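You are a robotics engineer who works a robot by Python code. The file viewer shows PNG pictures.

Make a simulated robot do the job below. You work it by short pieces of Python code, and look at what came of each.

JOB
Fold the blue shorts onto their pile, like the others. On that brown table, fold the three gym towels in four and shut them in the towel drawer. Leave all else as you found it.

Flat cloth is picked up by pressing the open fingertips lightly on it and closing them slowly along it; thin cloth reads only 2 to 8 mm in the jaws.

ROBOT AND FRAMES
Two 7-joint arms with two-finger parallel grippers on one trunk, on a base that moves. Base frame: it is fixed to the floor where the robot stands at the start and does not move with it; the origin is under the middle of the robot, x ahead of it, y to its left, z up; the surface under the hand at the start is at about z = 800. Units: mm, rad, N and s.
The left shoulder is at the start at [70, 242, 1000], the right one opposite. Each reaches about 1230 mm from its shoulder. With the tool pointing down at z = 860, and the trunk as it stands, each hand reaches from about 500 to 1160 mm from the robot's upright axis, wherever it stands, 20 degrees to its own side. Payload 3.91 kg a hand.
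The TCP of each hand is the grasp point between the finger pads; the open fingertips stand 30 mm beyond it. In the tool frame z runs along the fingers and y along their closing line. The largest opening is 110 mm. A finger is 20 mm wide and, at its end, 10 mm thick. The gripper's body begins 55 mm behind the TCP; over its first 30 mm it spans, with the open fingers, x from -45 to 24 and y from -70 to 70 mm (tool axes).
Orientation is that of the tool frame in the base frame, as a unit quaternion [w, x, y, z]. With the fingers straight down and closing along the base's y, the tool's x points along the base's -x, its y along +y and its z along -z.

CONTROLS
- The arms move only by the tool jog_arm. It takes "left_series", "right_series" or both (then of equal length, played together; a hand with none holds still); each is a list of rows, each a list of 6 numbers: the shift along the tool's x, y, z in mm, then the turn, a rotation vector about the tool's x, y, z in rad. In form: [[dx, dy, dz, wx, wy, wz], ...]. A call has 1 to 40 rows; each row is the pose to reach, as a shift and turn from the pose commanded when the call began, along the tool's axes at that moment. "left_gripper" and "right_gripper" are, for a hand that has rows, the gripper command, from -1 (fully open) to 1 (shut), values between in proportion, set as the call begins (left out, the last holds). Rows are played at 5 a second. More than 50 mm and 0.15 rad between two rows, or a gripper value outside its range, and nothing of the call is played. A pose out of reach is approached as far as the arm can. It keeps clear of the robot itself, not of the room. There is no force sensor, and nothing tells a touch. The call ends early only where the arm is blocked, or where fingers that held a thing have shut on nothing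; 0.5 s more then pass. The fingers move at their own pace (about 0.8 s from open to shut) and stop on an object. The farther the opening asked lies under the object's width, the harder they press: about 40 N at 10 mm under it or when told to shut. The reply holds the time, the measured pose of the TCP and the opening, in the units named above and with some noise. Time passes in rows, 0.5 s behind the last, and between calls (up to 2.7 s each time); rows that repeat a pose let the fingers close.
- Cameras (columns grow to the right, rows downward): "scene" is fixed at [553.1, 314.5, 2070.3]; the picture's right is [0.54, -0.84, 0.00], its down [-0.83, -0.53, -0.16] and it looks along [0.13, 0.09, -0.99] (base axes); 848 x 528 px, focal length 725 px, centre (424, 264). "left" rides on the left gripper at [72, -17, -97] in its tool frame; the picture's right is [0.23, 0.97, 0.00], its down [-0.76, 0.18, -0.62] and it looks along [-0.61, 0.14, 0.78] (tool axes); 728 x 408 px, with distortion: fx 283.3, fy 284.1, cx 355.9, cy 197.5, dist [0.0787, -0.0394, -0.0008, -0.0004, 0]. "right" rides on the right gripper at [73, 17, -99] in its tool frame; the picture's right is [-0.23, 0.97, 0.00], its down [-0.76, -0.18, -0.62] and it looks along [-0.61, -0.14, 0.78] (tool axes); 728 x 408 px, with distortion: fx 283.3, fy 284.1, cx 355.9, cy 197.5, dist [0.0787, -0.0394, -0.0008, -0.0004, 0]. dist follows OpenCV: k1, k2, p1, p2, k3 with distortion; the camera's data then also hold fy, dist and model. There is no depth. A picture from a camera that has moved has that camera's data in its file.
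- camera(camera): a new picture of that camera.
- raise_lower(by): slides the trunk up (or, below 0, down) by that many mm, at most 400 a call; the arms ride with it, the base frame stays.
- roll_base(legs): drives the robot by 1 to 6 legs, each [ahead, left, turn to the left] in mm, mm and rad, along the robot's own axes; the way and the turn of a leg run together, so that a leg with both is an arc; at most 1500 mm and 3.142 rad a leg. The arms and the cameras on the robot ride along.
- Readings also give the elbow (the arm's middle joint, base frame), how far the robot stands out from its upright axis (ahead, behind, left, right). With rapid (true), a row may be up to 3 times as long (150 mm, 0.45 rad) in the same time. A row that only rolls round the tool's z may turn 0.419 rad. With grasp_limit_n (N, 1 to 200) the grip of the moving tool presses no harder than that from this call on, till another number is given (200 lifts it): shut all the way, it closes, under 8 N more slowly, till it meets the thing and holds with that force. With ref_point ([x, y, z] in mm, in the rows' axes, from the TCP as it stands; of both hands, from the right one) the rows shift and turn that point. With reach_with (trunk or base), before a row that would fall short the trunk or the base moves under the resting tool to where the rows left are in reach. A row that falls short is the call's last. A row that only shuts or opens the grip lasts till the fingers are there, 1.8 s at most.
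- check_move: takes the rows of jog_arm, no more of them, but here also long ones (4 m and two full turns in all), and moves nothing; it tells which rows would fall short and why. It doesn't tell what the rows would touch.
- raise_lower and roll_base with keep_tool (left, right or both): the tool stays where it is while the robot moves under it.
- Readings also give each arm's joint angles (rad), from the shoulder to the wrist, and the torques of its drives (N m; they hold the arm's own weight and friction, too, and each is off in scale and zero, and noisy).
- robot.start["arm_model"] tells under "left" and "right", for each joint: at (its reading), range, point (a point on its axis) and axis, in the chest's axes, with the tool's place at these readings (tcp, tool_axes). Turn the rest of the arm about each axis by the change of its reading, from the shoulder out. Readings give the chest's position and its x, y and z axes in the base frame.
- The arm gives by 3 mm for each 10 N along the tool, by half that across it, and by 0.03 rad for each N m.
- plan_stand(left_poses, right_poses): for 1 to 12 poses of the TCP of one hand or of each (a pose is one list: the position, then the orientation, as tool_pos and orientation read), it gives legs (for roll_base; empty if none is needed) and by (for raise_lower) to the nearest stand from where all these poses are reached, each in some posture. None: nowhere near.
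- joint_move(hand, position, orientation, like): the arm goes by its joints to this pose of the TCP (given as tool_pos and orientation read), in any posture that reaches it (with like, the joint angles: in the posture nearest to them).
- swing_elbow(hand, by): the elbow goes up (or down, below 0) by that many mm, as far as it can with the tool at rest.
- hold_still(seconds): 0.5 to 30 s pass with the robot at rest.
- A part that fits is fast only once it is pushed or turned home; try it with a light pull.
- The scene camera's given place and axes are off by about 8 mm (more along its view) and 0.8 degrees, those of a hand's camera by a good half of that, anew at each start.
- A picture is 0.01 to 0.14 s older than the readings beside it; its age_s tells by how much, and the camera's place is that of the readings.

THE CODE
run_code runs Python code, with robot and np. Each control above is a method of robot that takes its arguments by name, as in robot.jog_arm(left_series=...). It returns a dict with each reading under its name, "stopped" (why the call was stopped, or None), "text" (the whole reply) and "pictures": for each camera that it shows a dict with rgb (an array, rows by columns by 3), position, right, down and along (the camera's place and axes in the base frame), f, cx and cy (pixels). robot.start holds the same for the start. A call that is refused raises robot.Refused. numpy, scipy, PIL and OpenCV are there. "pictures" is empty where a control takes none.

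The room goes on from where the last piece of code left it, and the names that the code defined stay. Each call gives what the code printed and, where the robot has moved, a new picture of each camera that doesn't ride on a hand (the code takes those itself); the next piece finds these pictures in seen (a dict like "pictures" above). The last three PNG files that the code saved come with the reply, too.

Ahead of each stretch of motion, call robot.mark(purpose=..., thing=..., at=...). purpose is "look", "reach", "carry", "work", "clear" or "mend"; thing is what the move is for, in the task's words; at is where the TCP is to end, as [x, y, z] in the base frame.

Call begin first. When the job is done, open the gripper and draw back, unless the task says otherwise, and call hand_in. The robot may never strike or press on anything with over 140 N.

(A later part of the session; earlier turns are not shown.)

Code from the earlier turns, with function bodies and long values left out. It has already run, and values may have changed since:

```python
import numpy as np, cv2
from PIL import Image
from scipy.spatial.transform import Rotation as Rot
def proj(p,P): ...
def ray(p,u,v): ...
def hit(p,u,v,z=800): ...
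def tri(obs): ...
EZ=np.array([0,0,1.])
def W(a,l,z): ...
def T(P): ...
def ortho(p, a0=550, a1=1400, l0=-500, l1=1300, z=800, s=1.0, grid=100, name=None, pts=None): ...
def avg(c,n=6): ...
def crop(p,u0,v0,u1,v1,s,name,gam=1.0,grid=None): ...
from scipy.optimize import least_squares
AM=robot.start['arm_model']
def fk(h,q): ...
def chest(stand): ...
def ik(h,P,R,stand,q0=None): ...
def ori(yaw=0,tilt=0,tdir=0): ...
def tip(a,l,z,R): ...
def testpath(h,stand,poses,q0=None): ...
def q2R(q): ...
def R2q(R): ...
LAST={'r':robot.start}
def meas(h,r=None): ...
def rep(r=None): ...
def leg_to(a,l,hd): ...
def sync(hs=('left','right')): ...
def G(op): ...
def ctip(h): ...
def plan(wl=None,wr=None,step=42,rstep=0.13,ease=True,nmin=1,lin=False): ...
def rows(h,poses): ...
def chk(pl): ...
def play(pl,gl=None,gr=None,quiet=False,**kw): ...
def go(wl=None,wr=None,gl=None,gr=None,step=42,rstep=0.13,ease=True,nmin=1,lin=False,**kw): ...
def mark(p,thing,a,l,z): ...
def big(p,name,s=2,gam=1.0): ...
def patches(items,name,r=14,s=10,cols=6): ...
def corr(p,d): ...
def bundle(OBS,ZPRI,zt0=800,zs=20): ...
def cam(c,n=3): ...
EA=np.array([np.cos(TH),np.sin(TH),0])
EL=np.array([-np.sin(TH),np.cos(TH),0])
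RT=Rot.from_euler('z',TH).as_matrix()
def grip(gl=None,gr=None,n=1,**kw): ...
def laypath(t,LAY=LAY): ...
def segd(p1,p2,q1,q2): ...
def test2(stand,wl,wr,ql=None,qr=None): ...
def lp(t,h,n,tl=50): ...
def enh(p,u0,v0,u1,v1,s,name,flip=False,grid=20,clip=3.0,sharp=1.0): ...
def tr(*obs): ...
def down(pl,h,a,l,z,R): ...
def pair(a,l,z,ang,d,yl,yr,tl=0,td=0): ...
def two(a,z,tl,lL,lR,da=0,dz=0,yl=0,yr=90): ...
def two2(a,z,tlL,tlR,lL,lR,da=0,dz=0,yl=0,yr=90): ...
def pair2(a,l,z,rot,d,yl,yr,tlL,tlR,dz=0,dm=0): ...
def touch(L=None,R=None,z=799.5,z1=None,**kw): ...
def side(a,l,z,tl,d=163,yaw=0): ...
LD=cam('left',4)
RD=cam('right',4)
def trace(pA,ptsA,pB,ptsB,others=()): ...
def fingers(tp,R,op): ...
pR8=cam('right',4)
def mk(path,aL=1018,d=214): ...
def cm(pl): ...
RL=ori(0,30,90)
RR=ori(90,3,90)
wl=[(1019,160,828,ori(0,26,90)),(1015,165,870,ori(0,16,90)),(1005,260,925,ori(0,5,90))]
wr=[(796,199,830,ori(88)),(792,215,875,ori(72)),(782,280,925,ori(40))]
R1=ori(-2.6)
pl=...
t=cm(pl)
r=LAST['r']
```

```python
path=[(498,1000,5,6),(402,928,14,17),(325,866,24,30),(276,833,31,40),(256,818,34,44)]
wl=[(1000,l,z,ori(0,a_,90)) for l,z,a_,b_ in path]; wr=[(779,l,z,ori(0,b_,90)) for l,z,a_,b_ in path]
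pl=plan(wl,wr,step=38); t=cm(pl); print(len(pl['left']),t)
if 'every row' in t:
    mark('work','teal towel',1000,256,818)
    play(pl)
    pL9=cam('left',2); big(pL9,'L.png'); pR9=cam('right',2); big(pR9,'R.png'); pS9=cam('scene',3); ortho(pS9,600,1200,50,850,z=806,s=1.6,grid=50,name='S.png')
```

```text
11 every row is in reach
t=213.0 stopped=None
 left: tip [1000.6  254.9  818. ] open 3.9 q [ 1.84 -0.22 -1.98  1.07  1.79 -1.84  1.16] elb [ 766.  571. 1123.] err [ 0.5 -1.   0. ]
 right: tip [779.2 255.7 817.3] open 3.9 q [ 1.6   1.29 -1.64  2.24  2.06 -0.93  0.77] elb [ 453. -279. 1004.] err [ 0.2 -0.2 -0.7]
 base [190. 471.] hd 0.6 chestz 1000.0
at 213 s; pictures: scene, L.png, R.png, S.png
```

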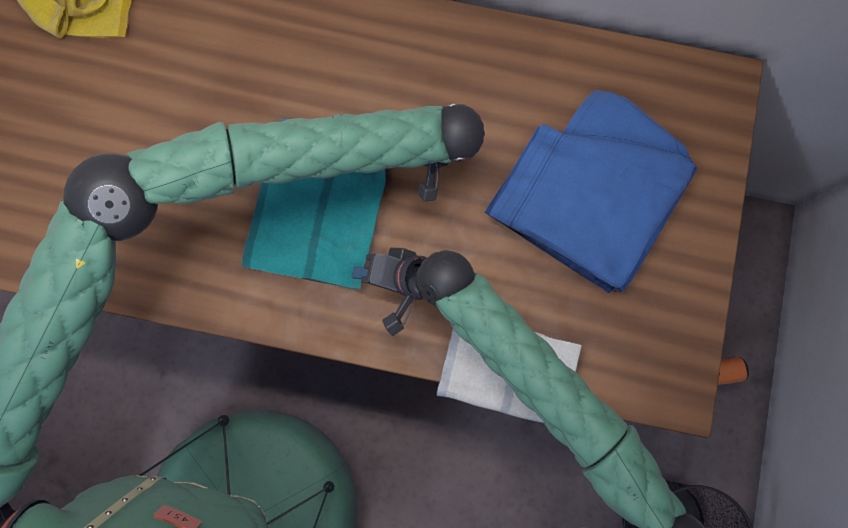

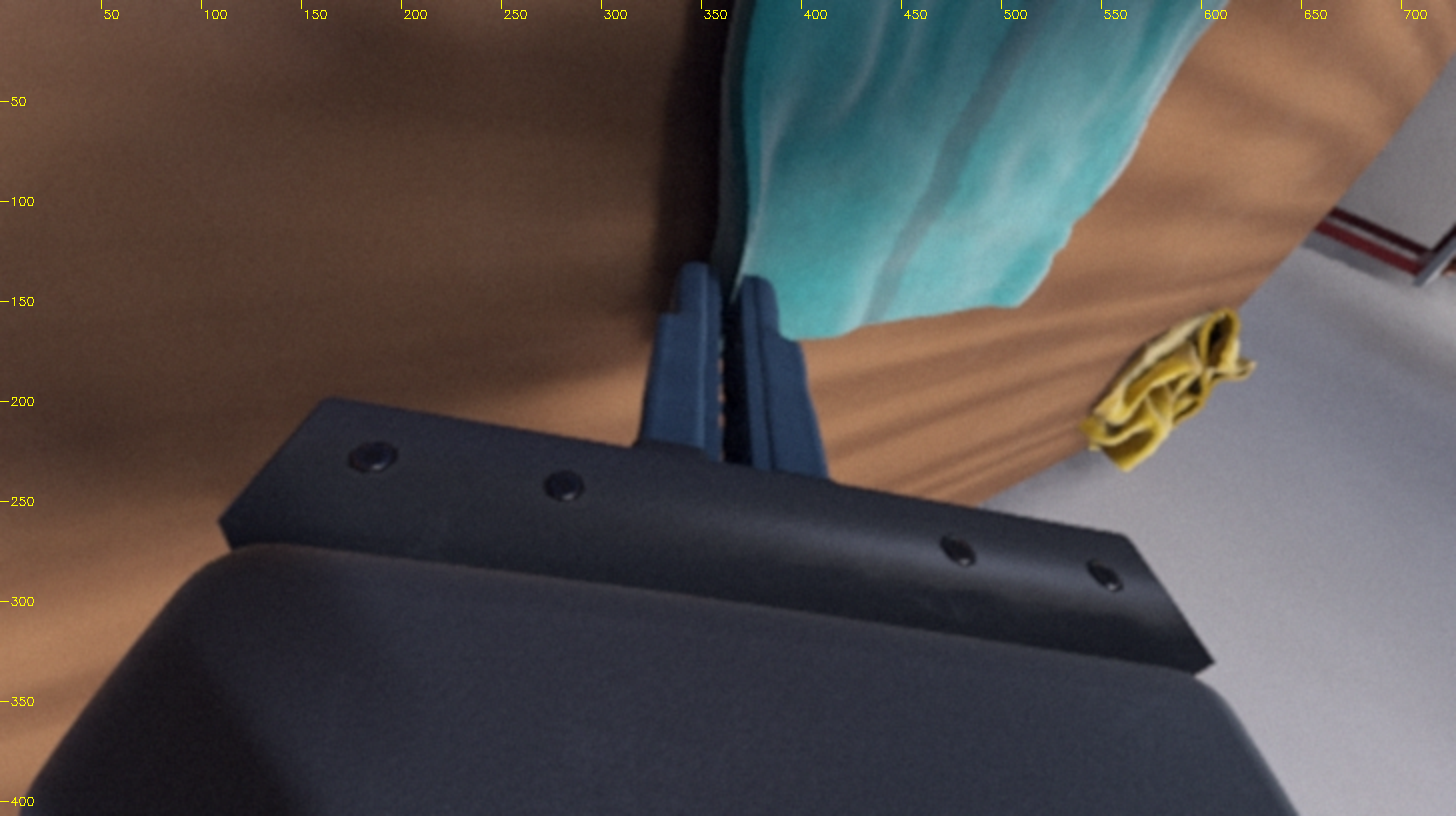

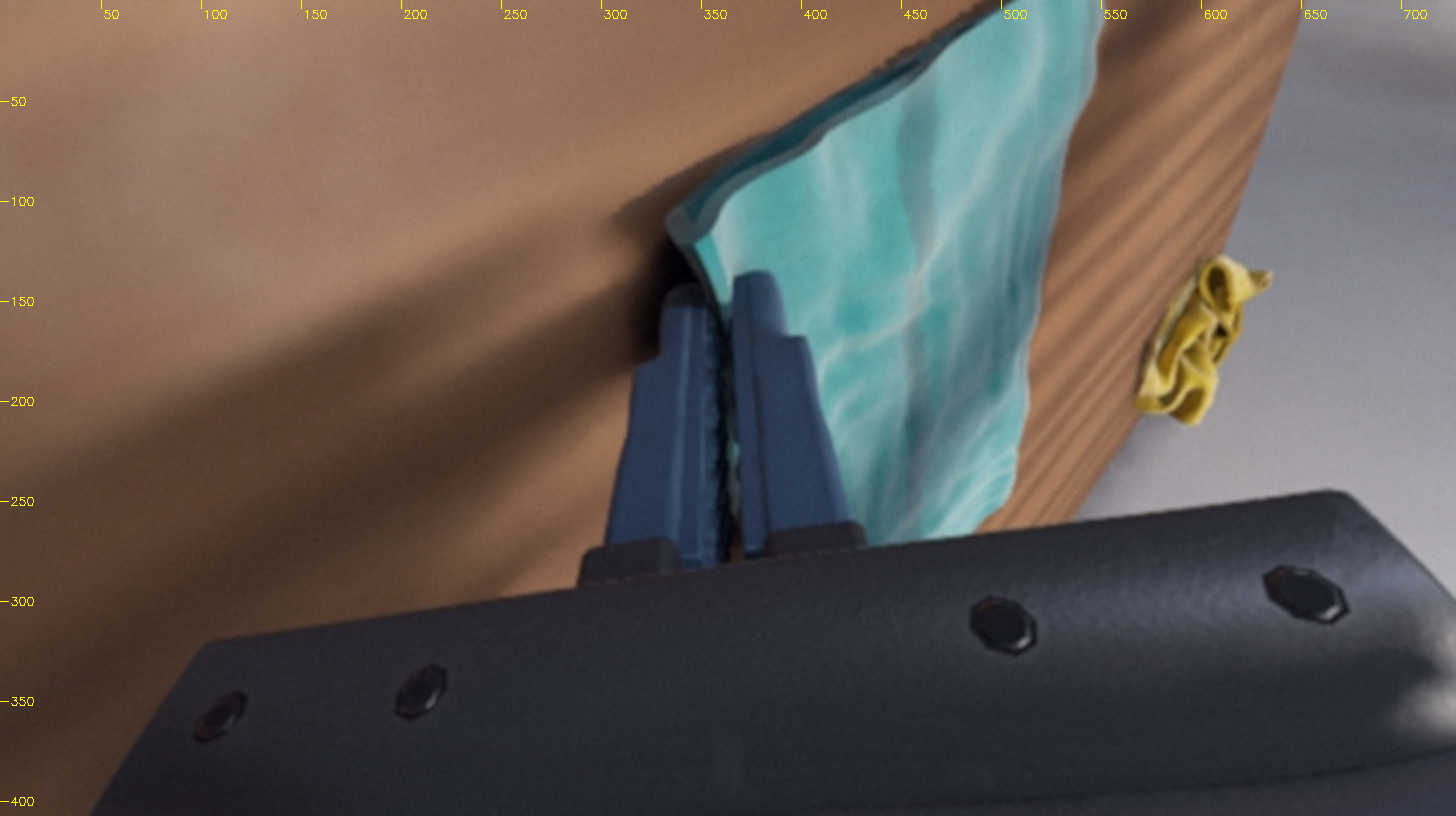

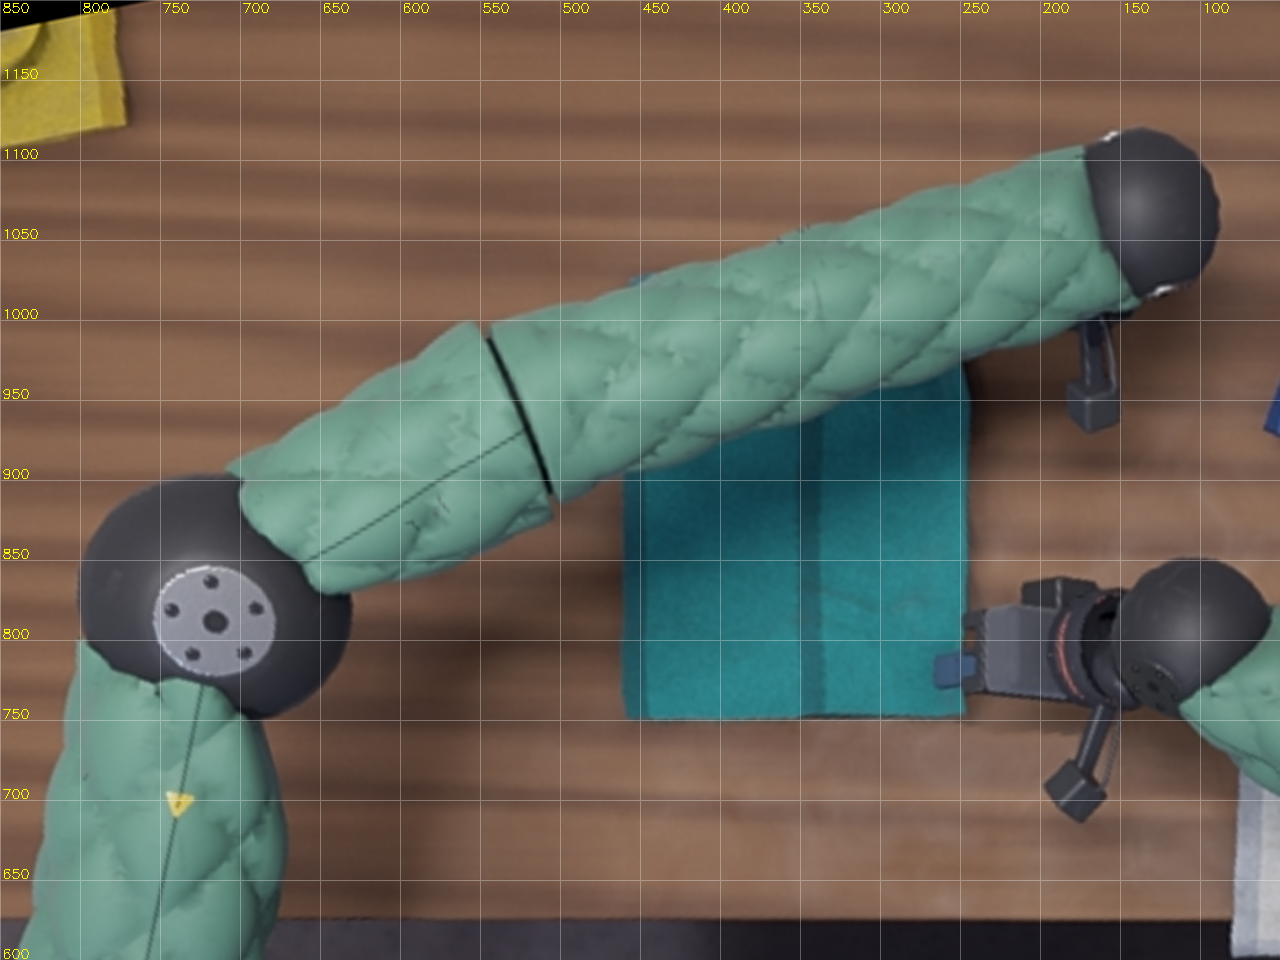

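```python
mark('clear','teal towel',1000,215,880)
RL=ori(0,34,90); RR=ori(0,44,90)
play({'left':[(tip(1000,252,819,RL),RL)],'right':[(tip(779,252,819,RR),RR)]},gl=20,gr=20,quiet=True)
go([(1000,228,830,ori(0,31,90)),(995,220,880,ori(0,20,90))],[(779,226,830,ori(0,42,90)),(772,215,880,ori(0,34,90))])
pS9=cam('scene',3); ortho(pS9,600,1200,50,850,z=806,s=1.6,grid=50,name='S.png')
r=LAST['r']; print(r['text'])
m=AM['right']; print(np.round(m['point'],0),np.round(m['tcp'],0),np.round(m['range'],2))
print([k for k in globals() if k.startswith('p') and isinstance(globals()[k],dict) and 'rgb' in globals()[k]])
```

```text
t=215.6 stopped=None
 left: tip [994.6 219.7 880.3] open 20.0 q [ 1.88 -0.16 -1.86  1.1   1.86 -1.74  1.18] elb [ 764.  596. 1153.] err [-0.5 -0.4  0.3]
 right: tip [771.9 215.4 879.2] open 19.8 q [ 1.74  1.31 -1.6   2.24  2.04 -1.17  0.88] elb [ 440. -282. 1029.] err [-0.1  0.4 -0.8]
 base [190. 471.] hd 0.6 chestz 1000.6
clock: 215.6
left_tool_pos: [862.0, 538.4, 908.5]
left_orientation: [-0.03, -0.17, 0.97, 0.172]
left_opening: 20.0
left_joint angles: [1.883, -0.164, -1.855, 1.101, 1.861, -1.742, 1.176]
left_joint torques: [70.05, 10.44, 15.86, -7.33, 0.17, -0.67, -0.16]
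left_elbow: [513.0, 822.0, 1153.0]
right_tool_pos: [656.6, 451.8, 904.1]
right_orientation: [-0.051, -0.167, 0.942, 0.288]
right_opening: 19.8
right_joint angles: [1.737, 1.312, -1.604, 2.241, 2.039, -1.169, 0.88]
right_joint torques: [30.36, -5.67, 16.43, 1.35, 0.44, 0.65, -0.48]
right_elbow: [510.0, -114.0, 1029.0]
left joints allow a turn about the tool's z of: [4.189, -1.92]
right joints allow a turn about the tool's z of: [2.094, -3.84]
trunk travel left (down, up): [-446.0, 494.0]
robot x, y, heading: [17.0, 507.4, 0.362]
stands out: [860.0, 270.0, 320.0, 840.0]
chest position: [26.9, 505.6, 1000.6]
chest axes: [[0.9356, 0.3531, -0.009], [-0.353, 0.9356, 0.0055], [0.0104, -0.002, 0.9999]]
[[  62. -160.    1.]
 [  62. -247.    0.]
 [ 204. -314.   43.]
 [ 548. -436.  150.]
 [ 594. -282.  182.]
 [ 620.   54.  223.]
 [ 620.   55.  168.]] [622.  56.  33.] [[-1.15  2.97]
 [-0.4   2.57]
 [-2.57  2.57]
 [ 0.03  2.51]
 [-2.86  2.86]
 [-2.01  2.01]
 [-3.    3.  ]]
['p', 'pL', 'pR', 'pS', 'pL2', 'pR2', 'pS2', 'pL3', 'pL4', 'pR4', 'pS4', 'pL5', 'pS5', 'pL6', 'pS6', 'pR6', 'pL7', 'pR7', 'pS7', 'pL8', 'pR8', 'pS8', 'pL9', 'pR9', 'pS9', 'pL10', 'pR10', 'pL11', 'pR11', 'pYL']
at 216 s; pictures: scene, S.png
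```

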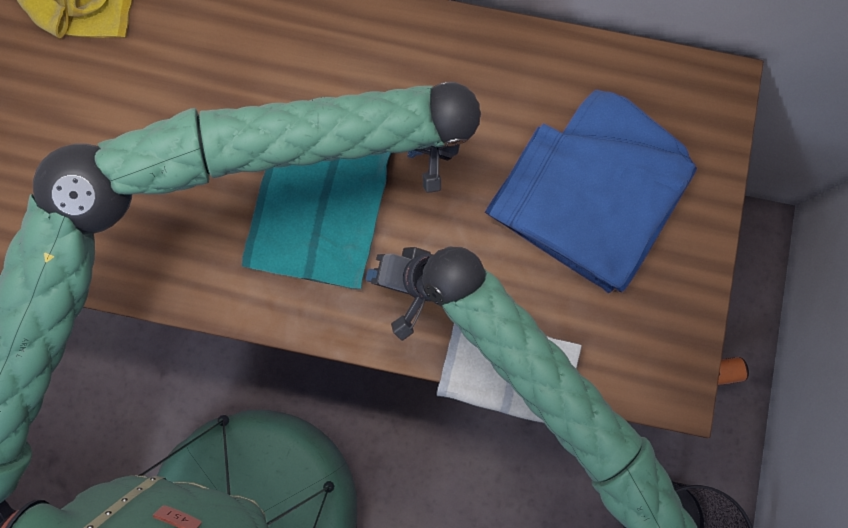

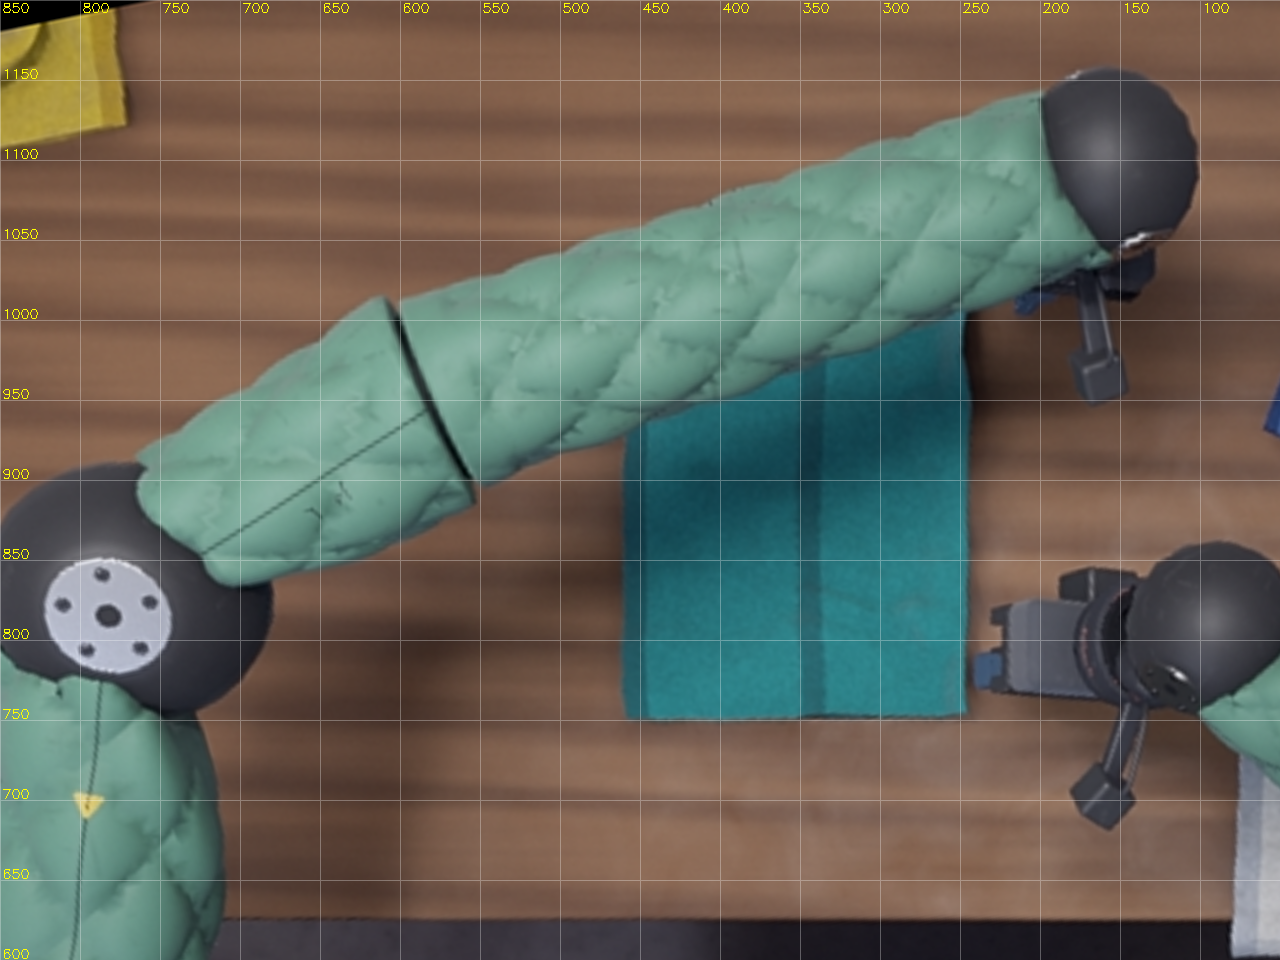

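```python
big(robot.start['pictures']['right'],'R.png'); big(robot.start['pictures']['left'],'L.png')
for k in ('LD','RD','L1','Lhigh'):
    q=globals()[k]; print(k,T(q['position']).round(0),(RT.T@q['along']).round(2))
big(RD,'S.png')
```

```text
LD [544. 124. 929.] [ 0.49 -0.61 -0.63]
RD [ 558. -179.  915.] [ 0.49  0.61 -0.63]
L1 [ 772.  663. 1008.] [ 0.16 -0.61 -0.78]
Lhigh [ 804.  339. 1215.] [ 0.61  0.14 -0.78]
at 216 s; pictures: R.png, L.png, S.png
```

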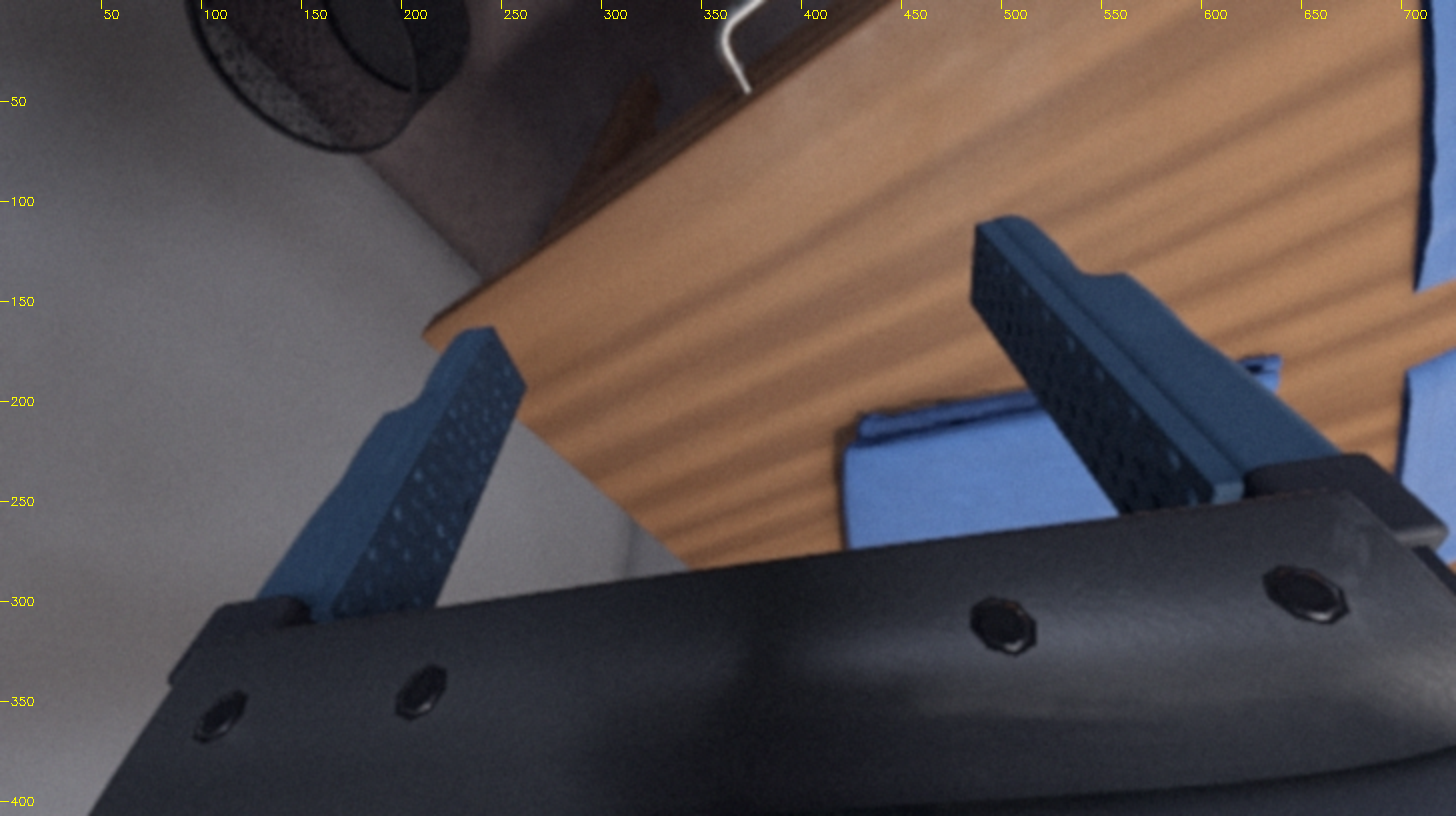

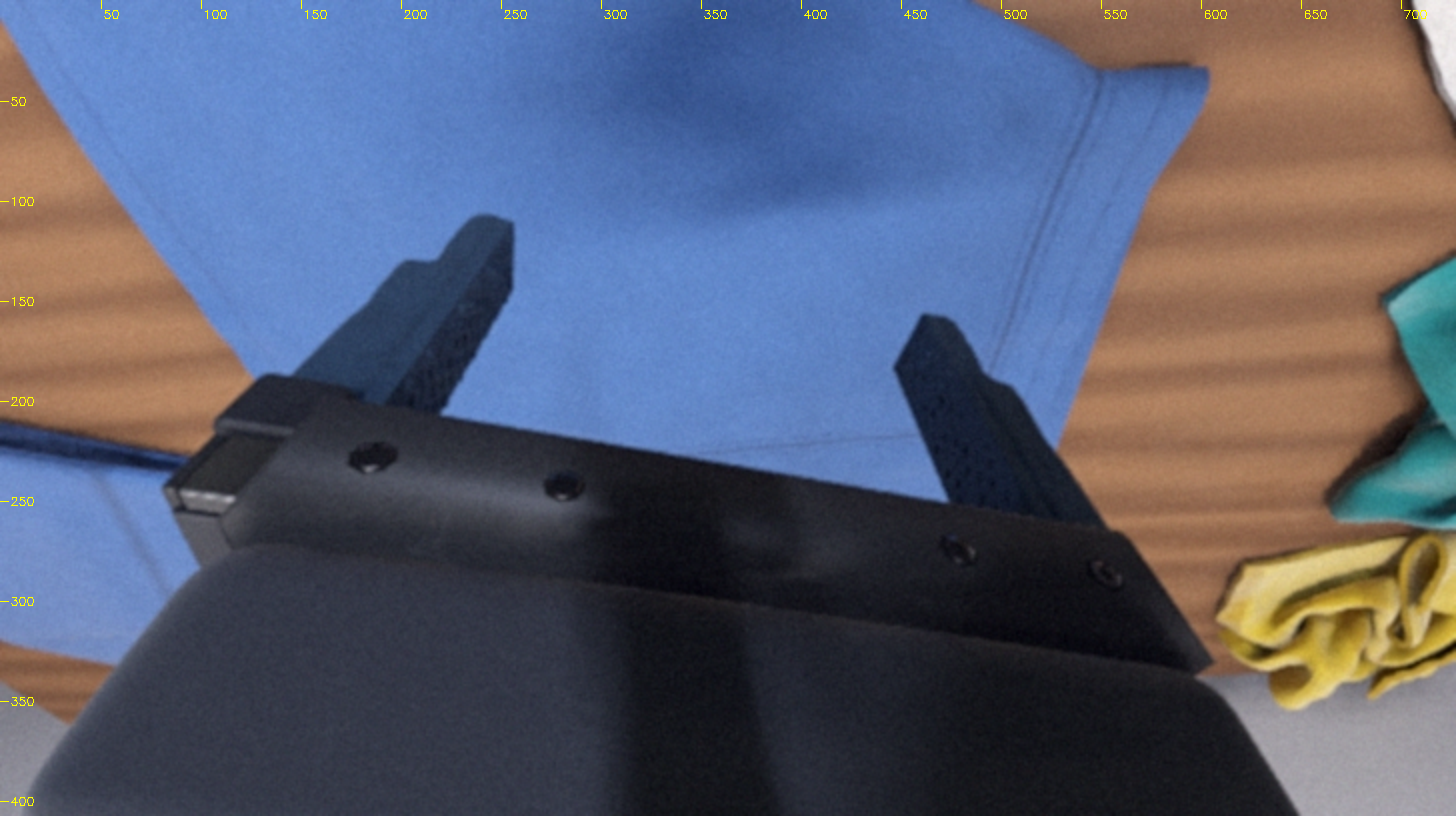

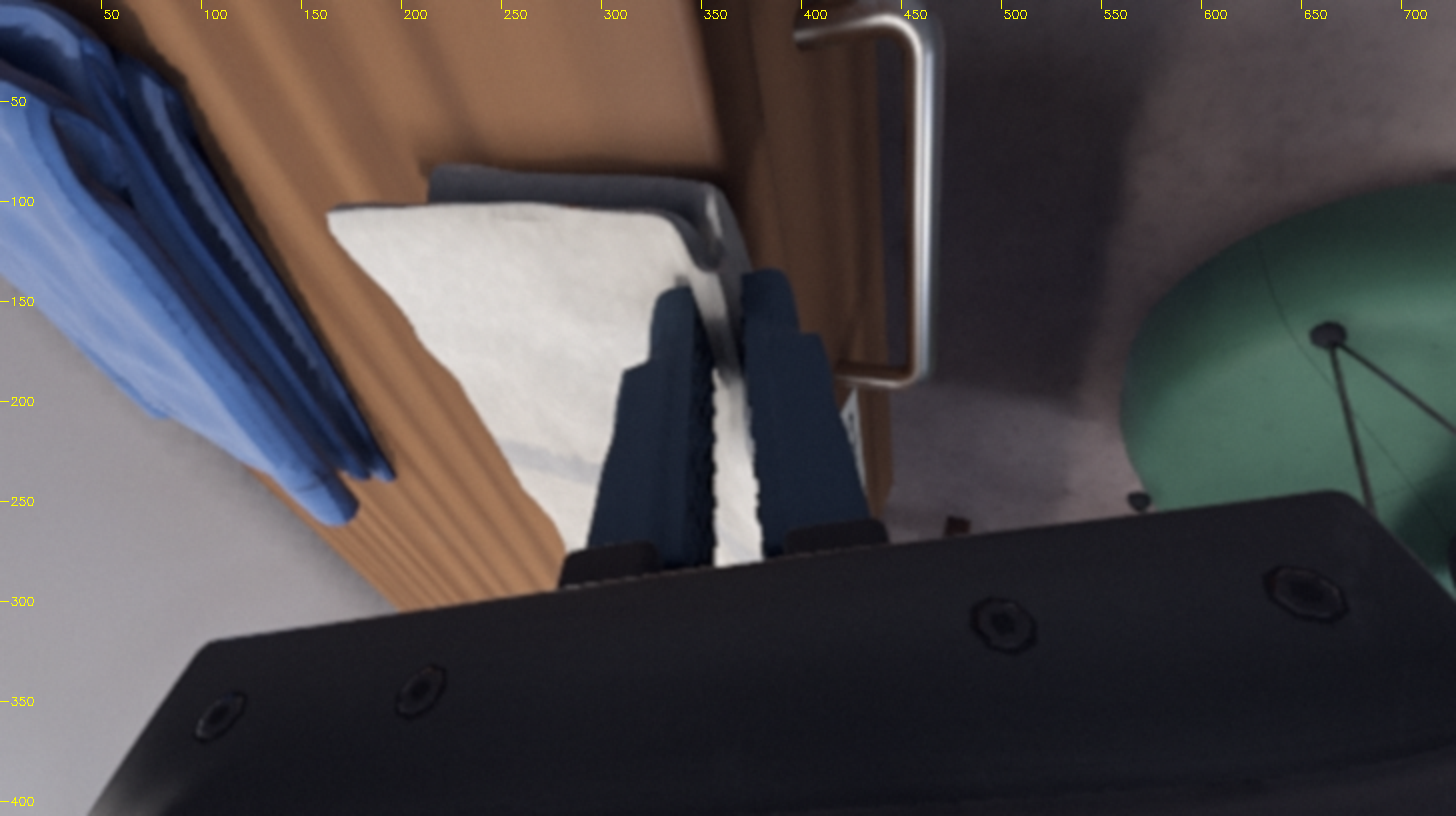

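```python
def front(p,a,l0,l1,z0,z1,s=2,name='F.png',gam=0.6):
    ll=np.arange(l1,l0,-1/s); zz=np.arange(z1,z0,-1/s); Lg,Z=np.meshgrid(ll,zz)
    P=a*EA+Lg[...,None]*EL+Z[...,None]*EZ; uv=proj(p,P).astype(np.float32)
    im=cv2.remap(np.ascontiguousarray(p['rgb']),uv[...,0],uv[...,1],cv2.INTER_CUBIC)
    im=(255*(im/255.)**gam).astype(np.uint8)
    for l in range(int(np.ceil(l0/50))*50,int(l1),50):
        x=int((l1-l)*s); cv2.line(im,(x,0),(x,10),(255,0,0),1); cv2.putText(im,str(l),(x+2,22),0,0.45,(255,0,0),1)
    for z in range(int(np.ceil(z0/50))*50,int(z1),50):
        y=int((z1-z)*s); cv2.line(im,(0,y),(10,y),(255,0,0),1); cv2.putText(im,str(z),(12,y+4),0,0.45,(255,0,0),1)
    Image.fromarray(im).save(name)
front(LD,641,-420,320,560,830,name='L.png'); front(RD,641,-420,320,560,830,name='R.png'); big(LD,'S.png',gam=0.7)
```

```text
at 216 s; pictures: L.png, R.png, S.png
```

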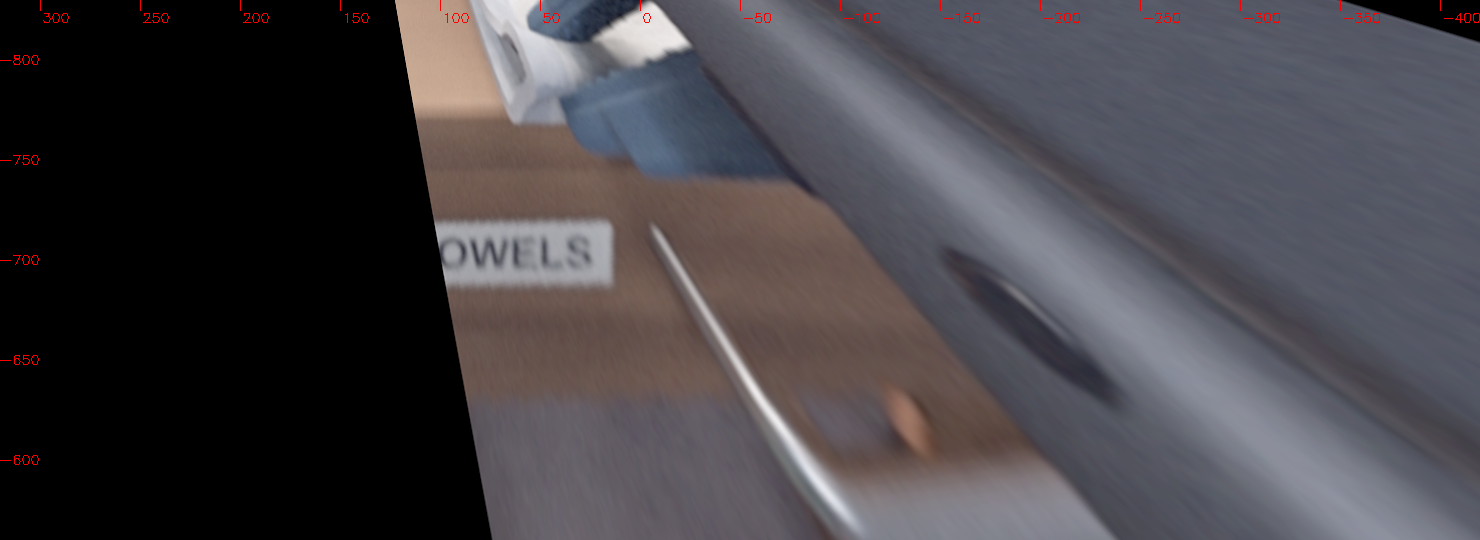

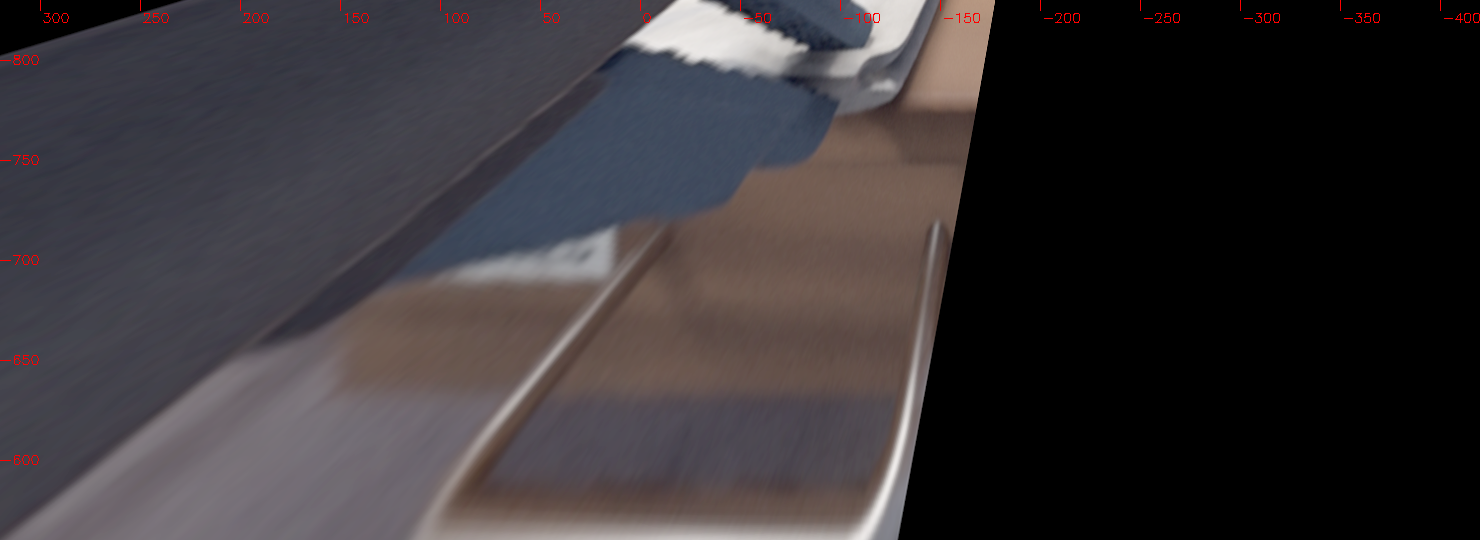

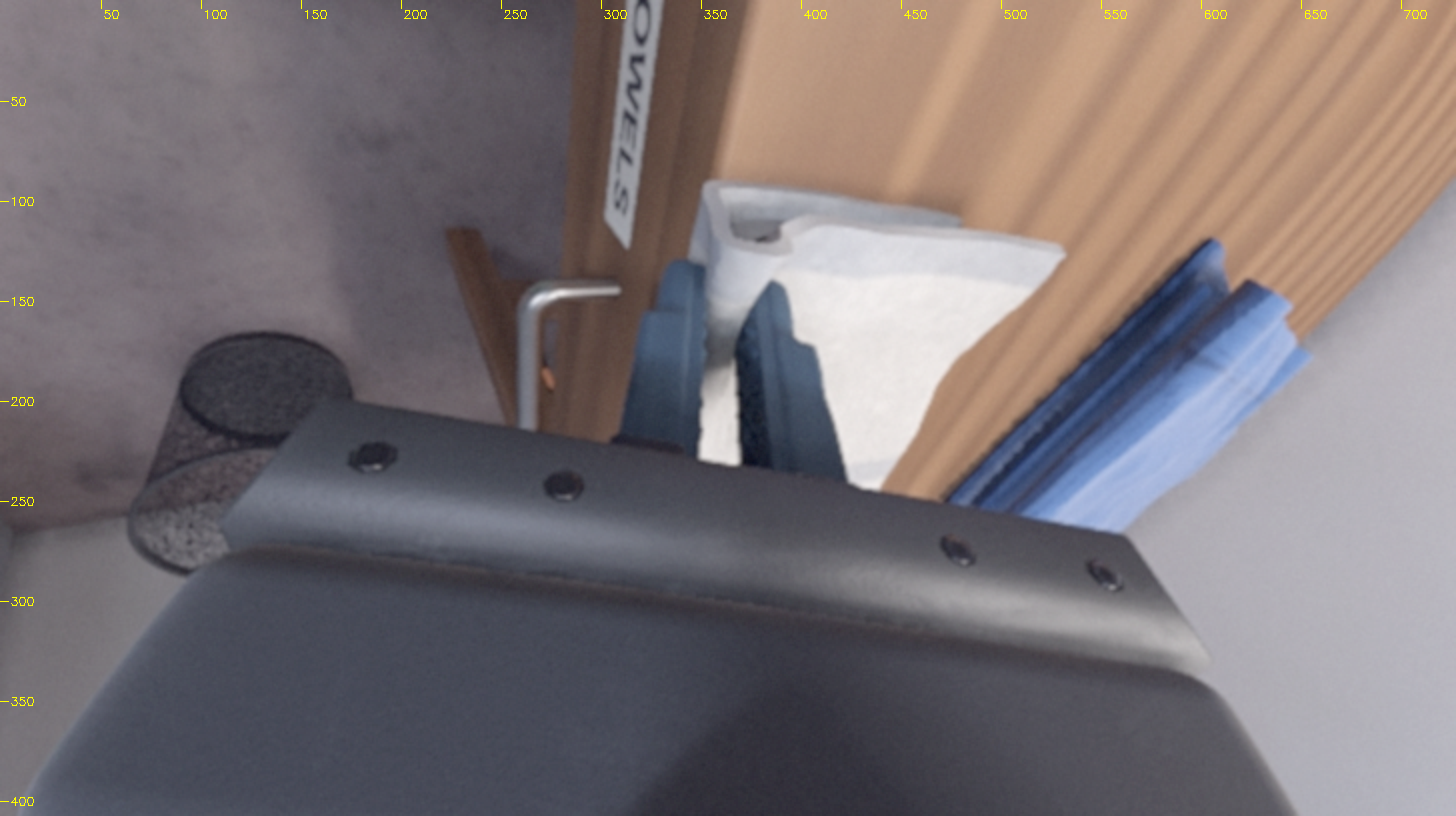

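```python
def ikb(h,pose,stand,seeds):
    a,l,z,R=pose; best=None
    c,Rc=chest(stand); Pl=Rc.T@(tip(a,l,z,R)-c); Rl=Rc.T@R
    m=AM[h]; lo=np.array(m['range'])[:,0]+0.08; hi=np.array(m['range'])[:,1]-0.08
    for q0 in seeds:
        q0=np.array(q0,float)
        def f(q):
            p,Rr,_=fk(h,q); return np.r_[(p-Pl),300*Rot.from_matrix(Rr@Rl.T).as_rotvec(),0.5*(q-q0)]
        s=least_squares(f,np.clip(q0,lo+1e-3,hi-1e-3),bounds=(lo,hi),max_nfev=60)
        e=np.linalg.norm(s.fun[:6])
        if best is None or e<best[1]-0.5: best=(s.x,e)
        if e<1: break
    return best
SEED={'right':[[1.8,0.7,-1.8,2.0,1.8,-1.4,0.5],[1.5,1.0,-1.6,2.2,2.2,-0.8,-0.5],[1.2,1.2,-1.5,2.2,0.5,-0.5,1.0]],'left':[[1.8,0.4,-1.8,1.5,1.8,-1.4,1.0],[1.6,0.8,-1.8,1.8,1.8,-1.2,0.0],[1.4,0.2,-1.8,1.2,1.8,-1.0,2.0]]}
PR=[(622,-78,705,ori(-90,72,0)),(290,-78,705,ori(-90,72,0)),(890,270,803,ori(90)),(400,-215,800,ori(0)),(400,-100,680,ori(0,25,-90)),(400,30,680,ori(0,25,-90)),(640,-118,808,ori(90,50,0))]
PL=[(890,436,803,ori(90)),(563,-215,800,ori(0)),(563,-100,680,ori(0,25,-90)),(563,30,680,ori(0,25,-90)),(640,45,808,ori(90,50,0))]
import time; t0_=time.time()
for stand in [(190,471,-45,1000),(170,540,-45,1000),(170,560,-55,1000),(100,520,-40,1000),(120,560,-45,950)]:
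    print(stand,[round(ikb('right',p_,stand,SEED['right'])[1]) for p_ in PR],[round(ikb('left',p_,stand,SEED['left'])[1]) for p_ in PL])
print(time.time()-t0_)
```

```text
(190, 471, -45, 1000) [0, 1, 25, 0, 0, 1, 0] [0, 0, 0, 0, 0]
(170, 540, -45, 1000) [0, 0, 9, 0, 0, 0, 0] [0, 0, 0, 0, 0]
(170, 560, -55, 1000) [112, 137, 0, 39, 0, 0, 105] [291, 121, 0, 0, 0]
(100, 520, -40, 1000) [189, 0, 284, 242, 164, 124, 286] [116, 0, 0, 29, 65]
(120, 560, -45, 950) [0, 0, 40, 0, 0, 0, 0] [0, 0, 0, 0, 0]
3.5973899364471436
at 216 s; pictures: none, as the robot has not moved
```

```python
def ST(a,l,hd,z=1000): return (a,l,np.radians(hd),z)
for stand in [(190,471,-30,1000),(190,471,-45,1000),(190,471,-60,1000),(170,540,-45,1000),(170,560,-55,1000),(100,520,-40,1000),(120,560,-45,950),(130,500,-35,1000)]:
    print(stand,[round(ikb('right',p_,ST(*stand),SEED['right'])[1]) for p_ in PR],[round(ikb('left',p_,ST(*stand),SEED['left'])[1]) for p_ in PL])
```

```text
(190, 471, -30, 1000) [0, 43, 0, 0, 49, 102, 0] [23, 0, 0, 0, 45]
(190, 471, -45, 1000) [0, 29, 0, 0, 0, 48, 0] [40, 0, 0, 0, 0]
(190, 471, -60, 1000) [0, 0, 39, 0, 0, 0, 0] [0, 0, 0, 0, 0]
(170, 540, -45, 1000) [0, 0, 0, 0, 0, 10, 0] [48, 0, 0, 0, 0]
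(170, 560, -55, 1000) [0, 0, 0, 0, 0, 0, 0] [0, 0, 0, 0, 0]
(100, 520, -40, 1000) [0, 0, 0, 0, 0, 0, 0] [8, 0, 0, 0, 14]
(120, 560, -45, 950) [0, 0, 0, 0, 0, 0, 0] [26, 0, 0, 0, 0]
(130, 500, -35, 1000) [0, 20, 0, 0, 0, 30, 0] [11, 0, 0, 0, 27]
at 216 s; pictures: none, as the robot has not moved
```

```python
print('foot',T(hit(pR8,520,122,0)).round(0))
for z in (700,750,800,850):
    print(z,[T(hit(pR8,u,v,z)).round(0)[:2].tolist() for u,v in [(612,245),(728,130),(660,245),(728,170)]])
for stand in [(190,500,-55,1000),(200,520,-58,1000),(190,500,-55,1050),(160,490,-52,1000)]:
    print(stand)
    for h,PP in (('right',PR),('left',PL)):
        for p_ in PP:
            q,e=ikb(h,p_,ST(*stand),SEED[h]); c,Rc=chest(ST(*stand)); A=fk(h,q)[2]
            print('  ',h,p_[:3],round(e),q.round(2),T(c+Rc@A[3]).round(0))
big(pR8,'R.png',gam=0.7)
```

```text
foot [   5. 1358.    0.]
700 [[-3.0, 1397.0], [-15.0, 976.0], [-160.0, 1400.0], [-119.0, 1092.0]]
750 [[73.0, 1327.0], [61.0, 945.0], [-70.0, 1331.0], [-33.0, 1050.0]]
800 [[148.0, 1258.0], [138.0, 914.0], [20.0, 1261.0], [53.0, 1008.0]]
850 [[223.0, 1189.0], [214.0, 883.0], [109.0, 1191.0], [139.0, 967.0]]
(190, 500, -55, 1000)
   right (622, -78, 705) 0 [ 0.65  0.7  -0.95  2.09  0.72 -0.58  1.81] [ -76. -113.  668.]
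   right (290, -78, 705) 0 [ 1.54  1.51 -2.15  2.4   1.42  0.07  1.26] [-376.  -56.  976.]
   right (890, 270, 803) 0 [ 1.71 -0.29 -1.68  1.34  1.74 -1.46 -0.92] [ 473.   -2. 1070.]
   right (400, -215, 800) 0 [ 1.82  0.9  -1.85  1.97  1.68 -1.44  0.08] [ -97. -219. 1080.]
   right (400, -100, 680) 0 [ 1.74  0.74 -2.05  2.29  1.07 -1.48  0.67] [  -9. -236. 1055.]
   right (400, 30, 680) 3 [ 1.65  0.57 -1.97  2.43  1.09 -1.64  0.95] [  86. -236. 1026.]
   right (640, -118, 808) 0 [ 1.82  0.71 -1.98  2.03  1.1  -0.48 -0.88] [   6. -231. 1094.]
   left (890, 436, 803) 0 [-0.    2.32 -0.46  2.32  1.98 -0.8   2.92] [ 777.  787. 1361.]
   left (563, -215, 800) 0 [ 1.84  0.24 -1.92  1.51  1.87 -1.31  2.15] [ 799.  210. 1137.]
   left (563, -100, 680) 0 [ 1.41  0.58 -1.64  2.02  1.04 -1.21  2.5 ] [912. 349. 928.]
   left (563, 30, 680) 0 [ 1.34  0.76 -1.61  2.3   0.95 -1.28  2.57] [944. 446. 909.]
   left (640, 45, 808) 0 [ 2.11  0.29 -2.24  2.2   1.38 -1.68 -1.97] [ 793.  273. 1258.]
(200, 520, -58, 1000)
   right (622, -78, 705) 0 [ 0.67  0.67 -0.96  2.05  0.82 -0.57  1.7 ] [-77. -84. 668.]
   right (290, -78, 705) 0 [ 0.71  1.47 -1.25  2.35  2.55 -0.07  0.13] [-387.  -10.  938.]
   right (890, 270, 803) 0 [ 1.71 -0.31 -1.67  1.34  1.74 -1.46 -0.95] [ 463.   13. 1070.]
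   right (400, -215, 800) 0 [ 1.81  0.85 -1.84  1.92  1.69 -1.44  0.02] [ -96. -190. 1082.]
   right (400, -100, 680) 0 [ 1.74  0.71 -2.04  2.25  1.07 -1.45  0.61] [ -23. -206. 1058.]
   right (400, 30, 680) 0 [ 1.7   0.55 -2.02  2.41  1.09 -1.58  0.9 ] [  65. -208. 1049.]
   right (640, -118, 808) 0 [ 1.81  0.67 -1.97  1.98  1.2  -0.46 -1.  ] [-1.000e+00 -2.030e+02  1.092e+03]
   left (890, 436, 803) 0 [-0.    2.38 -0.51  2.34  2.02 -0.73  2.92] [ 782.  765. 1384.]
   left (563, -215, 800) 0 [ 1.85  0.26 -1.94  1.5   1.88 -1.3   2.16] [ 802.  208. 1141.]
   left (563, -100, 680) 0 [ 1.47  0.59 -1.71  2.01  1.06 -1.16  2.55] [919. 336. 956.]
   left (563, 30, 680) 0 [ 1.34  0.78 -1.61  2.3   0.95 -1.29  2.6 ] [953. 435. 910.]
   left (640, 45, 808) 0 [ 2.1   0.31 -2.24  2.18  1.4  -1.7  -1.96] [ 801.  269. 1252.]
(190, 500, -55, 1050)
   right (622, -78, 705) 0 [ 0.49  0.63 -0.83  2.04  0.78 -0.59  1.61] [-75. -61. 662.]
   right (290, -78, 705) 0 [ 1.43  1.46 -2.15  2.35  1.42  0.17  1.2 ] [-357.  -76. 1016.]
   right (890, 270, 803) 0 [ 1.66 -0.29 -1.73  1.34  1.71 -1.42 -0.91] [ 476.   -2. 1094.]
   right (400, -215, 800) 0 [ 1.77  0.9  -1.89  1.97  1.63 -1.38  0.09] [ -92. -222. 1112.]
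   right (400, -100, 680) 0 [ 1.67  0.72 -2.08  2.26  0.98 -1.45  0.7 ] [ 1.000e+00 -2.390e+02  1.075e+03]
   right (400, 30, 680) 0 [ 1.61  0.54 -2.06  2.41  0.99 -1.6   0.99] [  98. -236. 1056.]
   right (640, -118, 808) 0 [ 1.78  0.69 -2.04  2.02  0.95 -0.44 -0.77] [  18. -234. 1126.]
   left (890, 436, 803) 0 [-0.19  2.4  -0.47  2.32  1.98 -0.59  2.92] [ 794.  712. 1430.]
   left (563, -215, 800) 0 [ 1.8   0.23 -1.95  1.51  1.83 -1.26  2.16] [ 799.  202. 1163.]
   left (563, -100, 680) 0 [ 1.4   0.56 -1.72  2.    0.98 -1.13  2.53] [908. 344. 969.]
   left (563, 30, 680) 0 [ 1.24  0.76 -1.62  2.27  0.86 -1.26  2.56] [937. 453. 920.]
   left (640, 45, 808) 0 [ 2.07  0.23 -2.3   2.18  1.34 -1.63 -1.91] [ 782.  245. 1287.]
(160, 490, -52, 1000)
   right (622, -78, 705) 0 [ 0.63  0.69 -0.92  2.09  0.66 -0.61  1.86] [ -72. -131.  661.]
   right (290, -78, 705) 0 [ 1.48  1.52 -2.1   2.43  2.08  0.12  0.6 ] [-377.  -94.  974.]
   right (890, 270, 803) 0 [ 1.7  -0.29 -1.68  1.28  1.74 -1.47 -0.93] [ 469.    3. 1068.]
   right (400, -215, 800) 0 [ 1.82  0.92 -1.85  1.98  1.68 -1.44  0.13] [ -96. -241. 1079.]
   right (400, -100, 680) 0 [ 1.74  0.73 -2.05  2.28  1.08 -1.5   0.71] [   2. -255. 1055.]
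   right (400, 30, 680) 0 [ 1.7   0.54 -2.01  2.42  1.12 -1.61  1.01] [ 108. -247. 1048.]
   right (640, -118, 808) 0 [ 1.83  0.71 -1.99  2.03  1.05 -0.5  -0.8 ] [  11. -249. 1097.]
   left (890, 436, 803) 0 [-0.01  2.19 -0.36  2.25  1.92 -0.94  2.92] [ 767.  828. 1308.]
   left (563, -215, 800) 0 [ 1.84  0.21 -1.92  1.49  1.88 -1.31  2.09] [ 775.  223. 1138.]
   left (563, -100, 680) 0 [ 1.42  0.57 -1.65  2.    1.07 -1.18  2.43] [887. 371. 933.]
   left (563, 30, 680) 0 [ 1.35  0.76 -1.62  2.27  0.98 -1.24  2.5 ] [917. 476. 914.]
   left (640, 45, 808) 0 [ 2.13  0.27 -2.26  2.18  1.35 -1.63 -2.02] [ 768.  294. 1266.]
at 216 s; pictures: R.png
```

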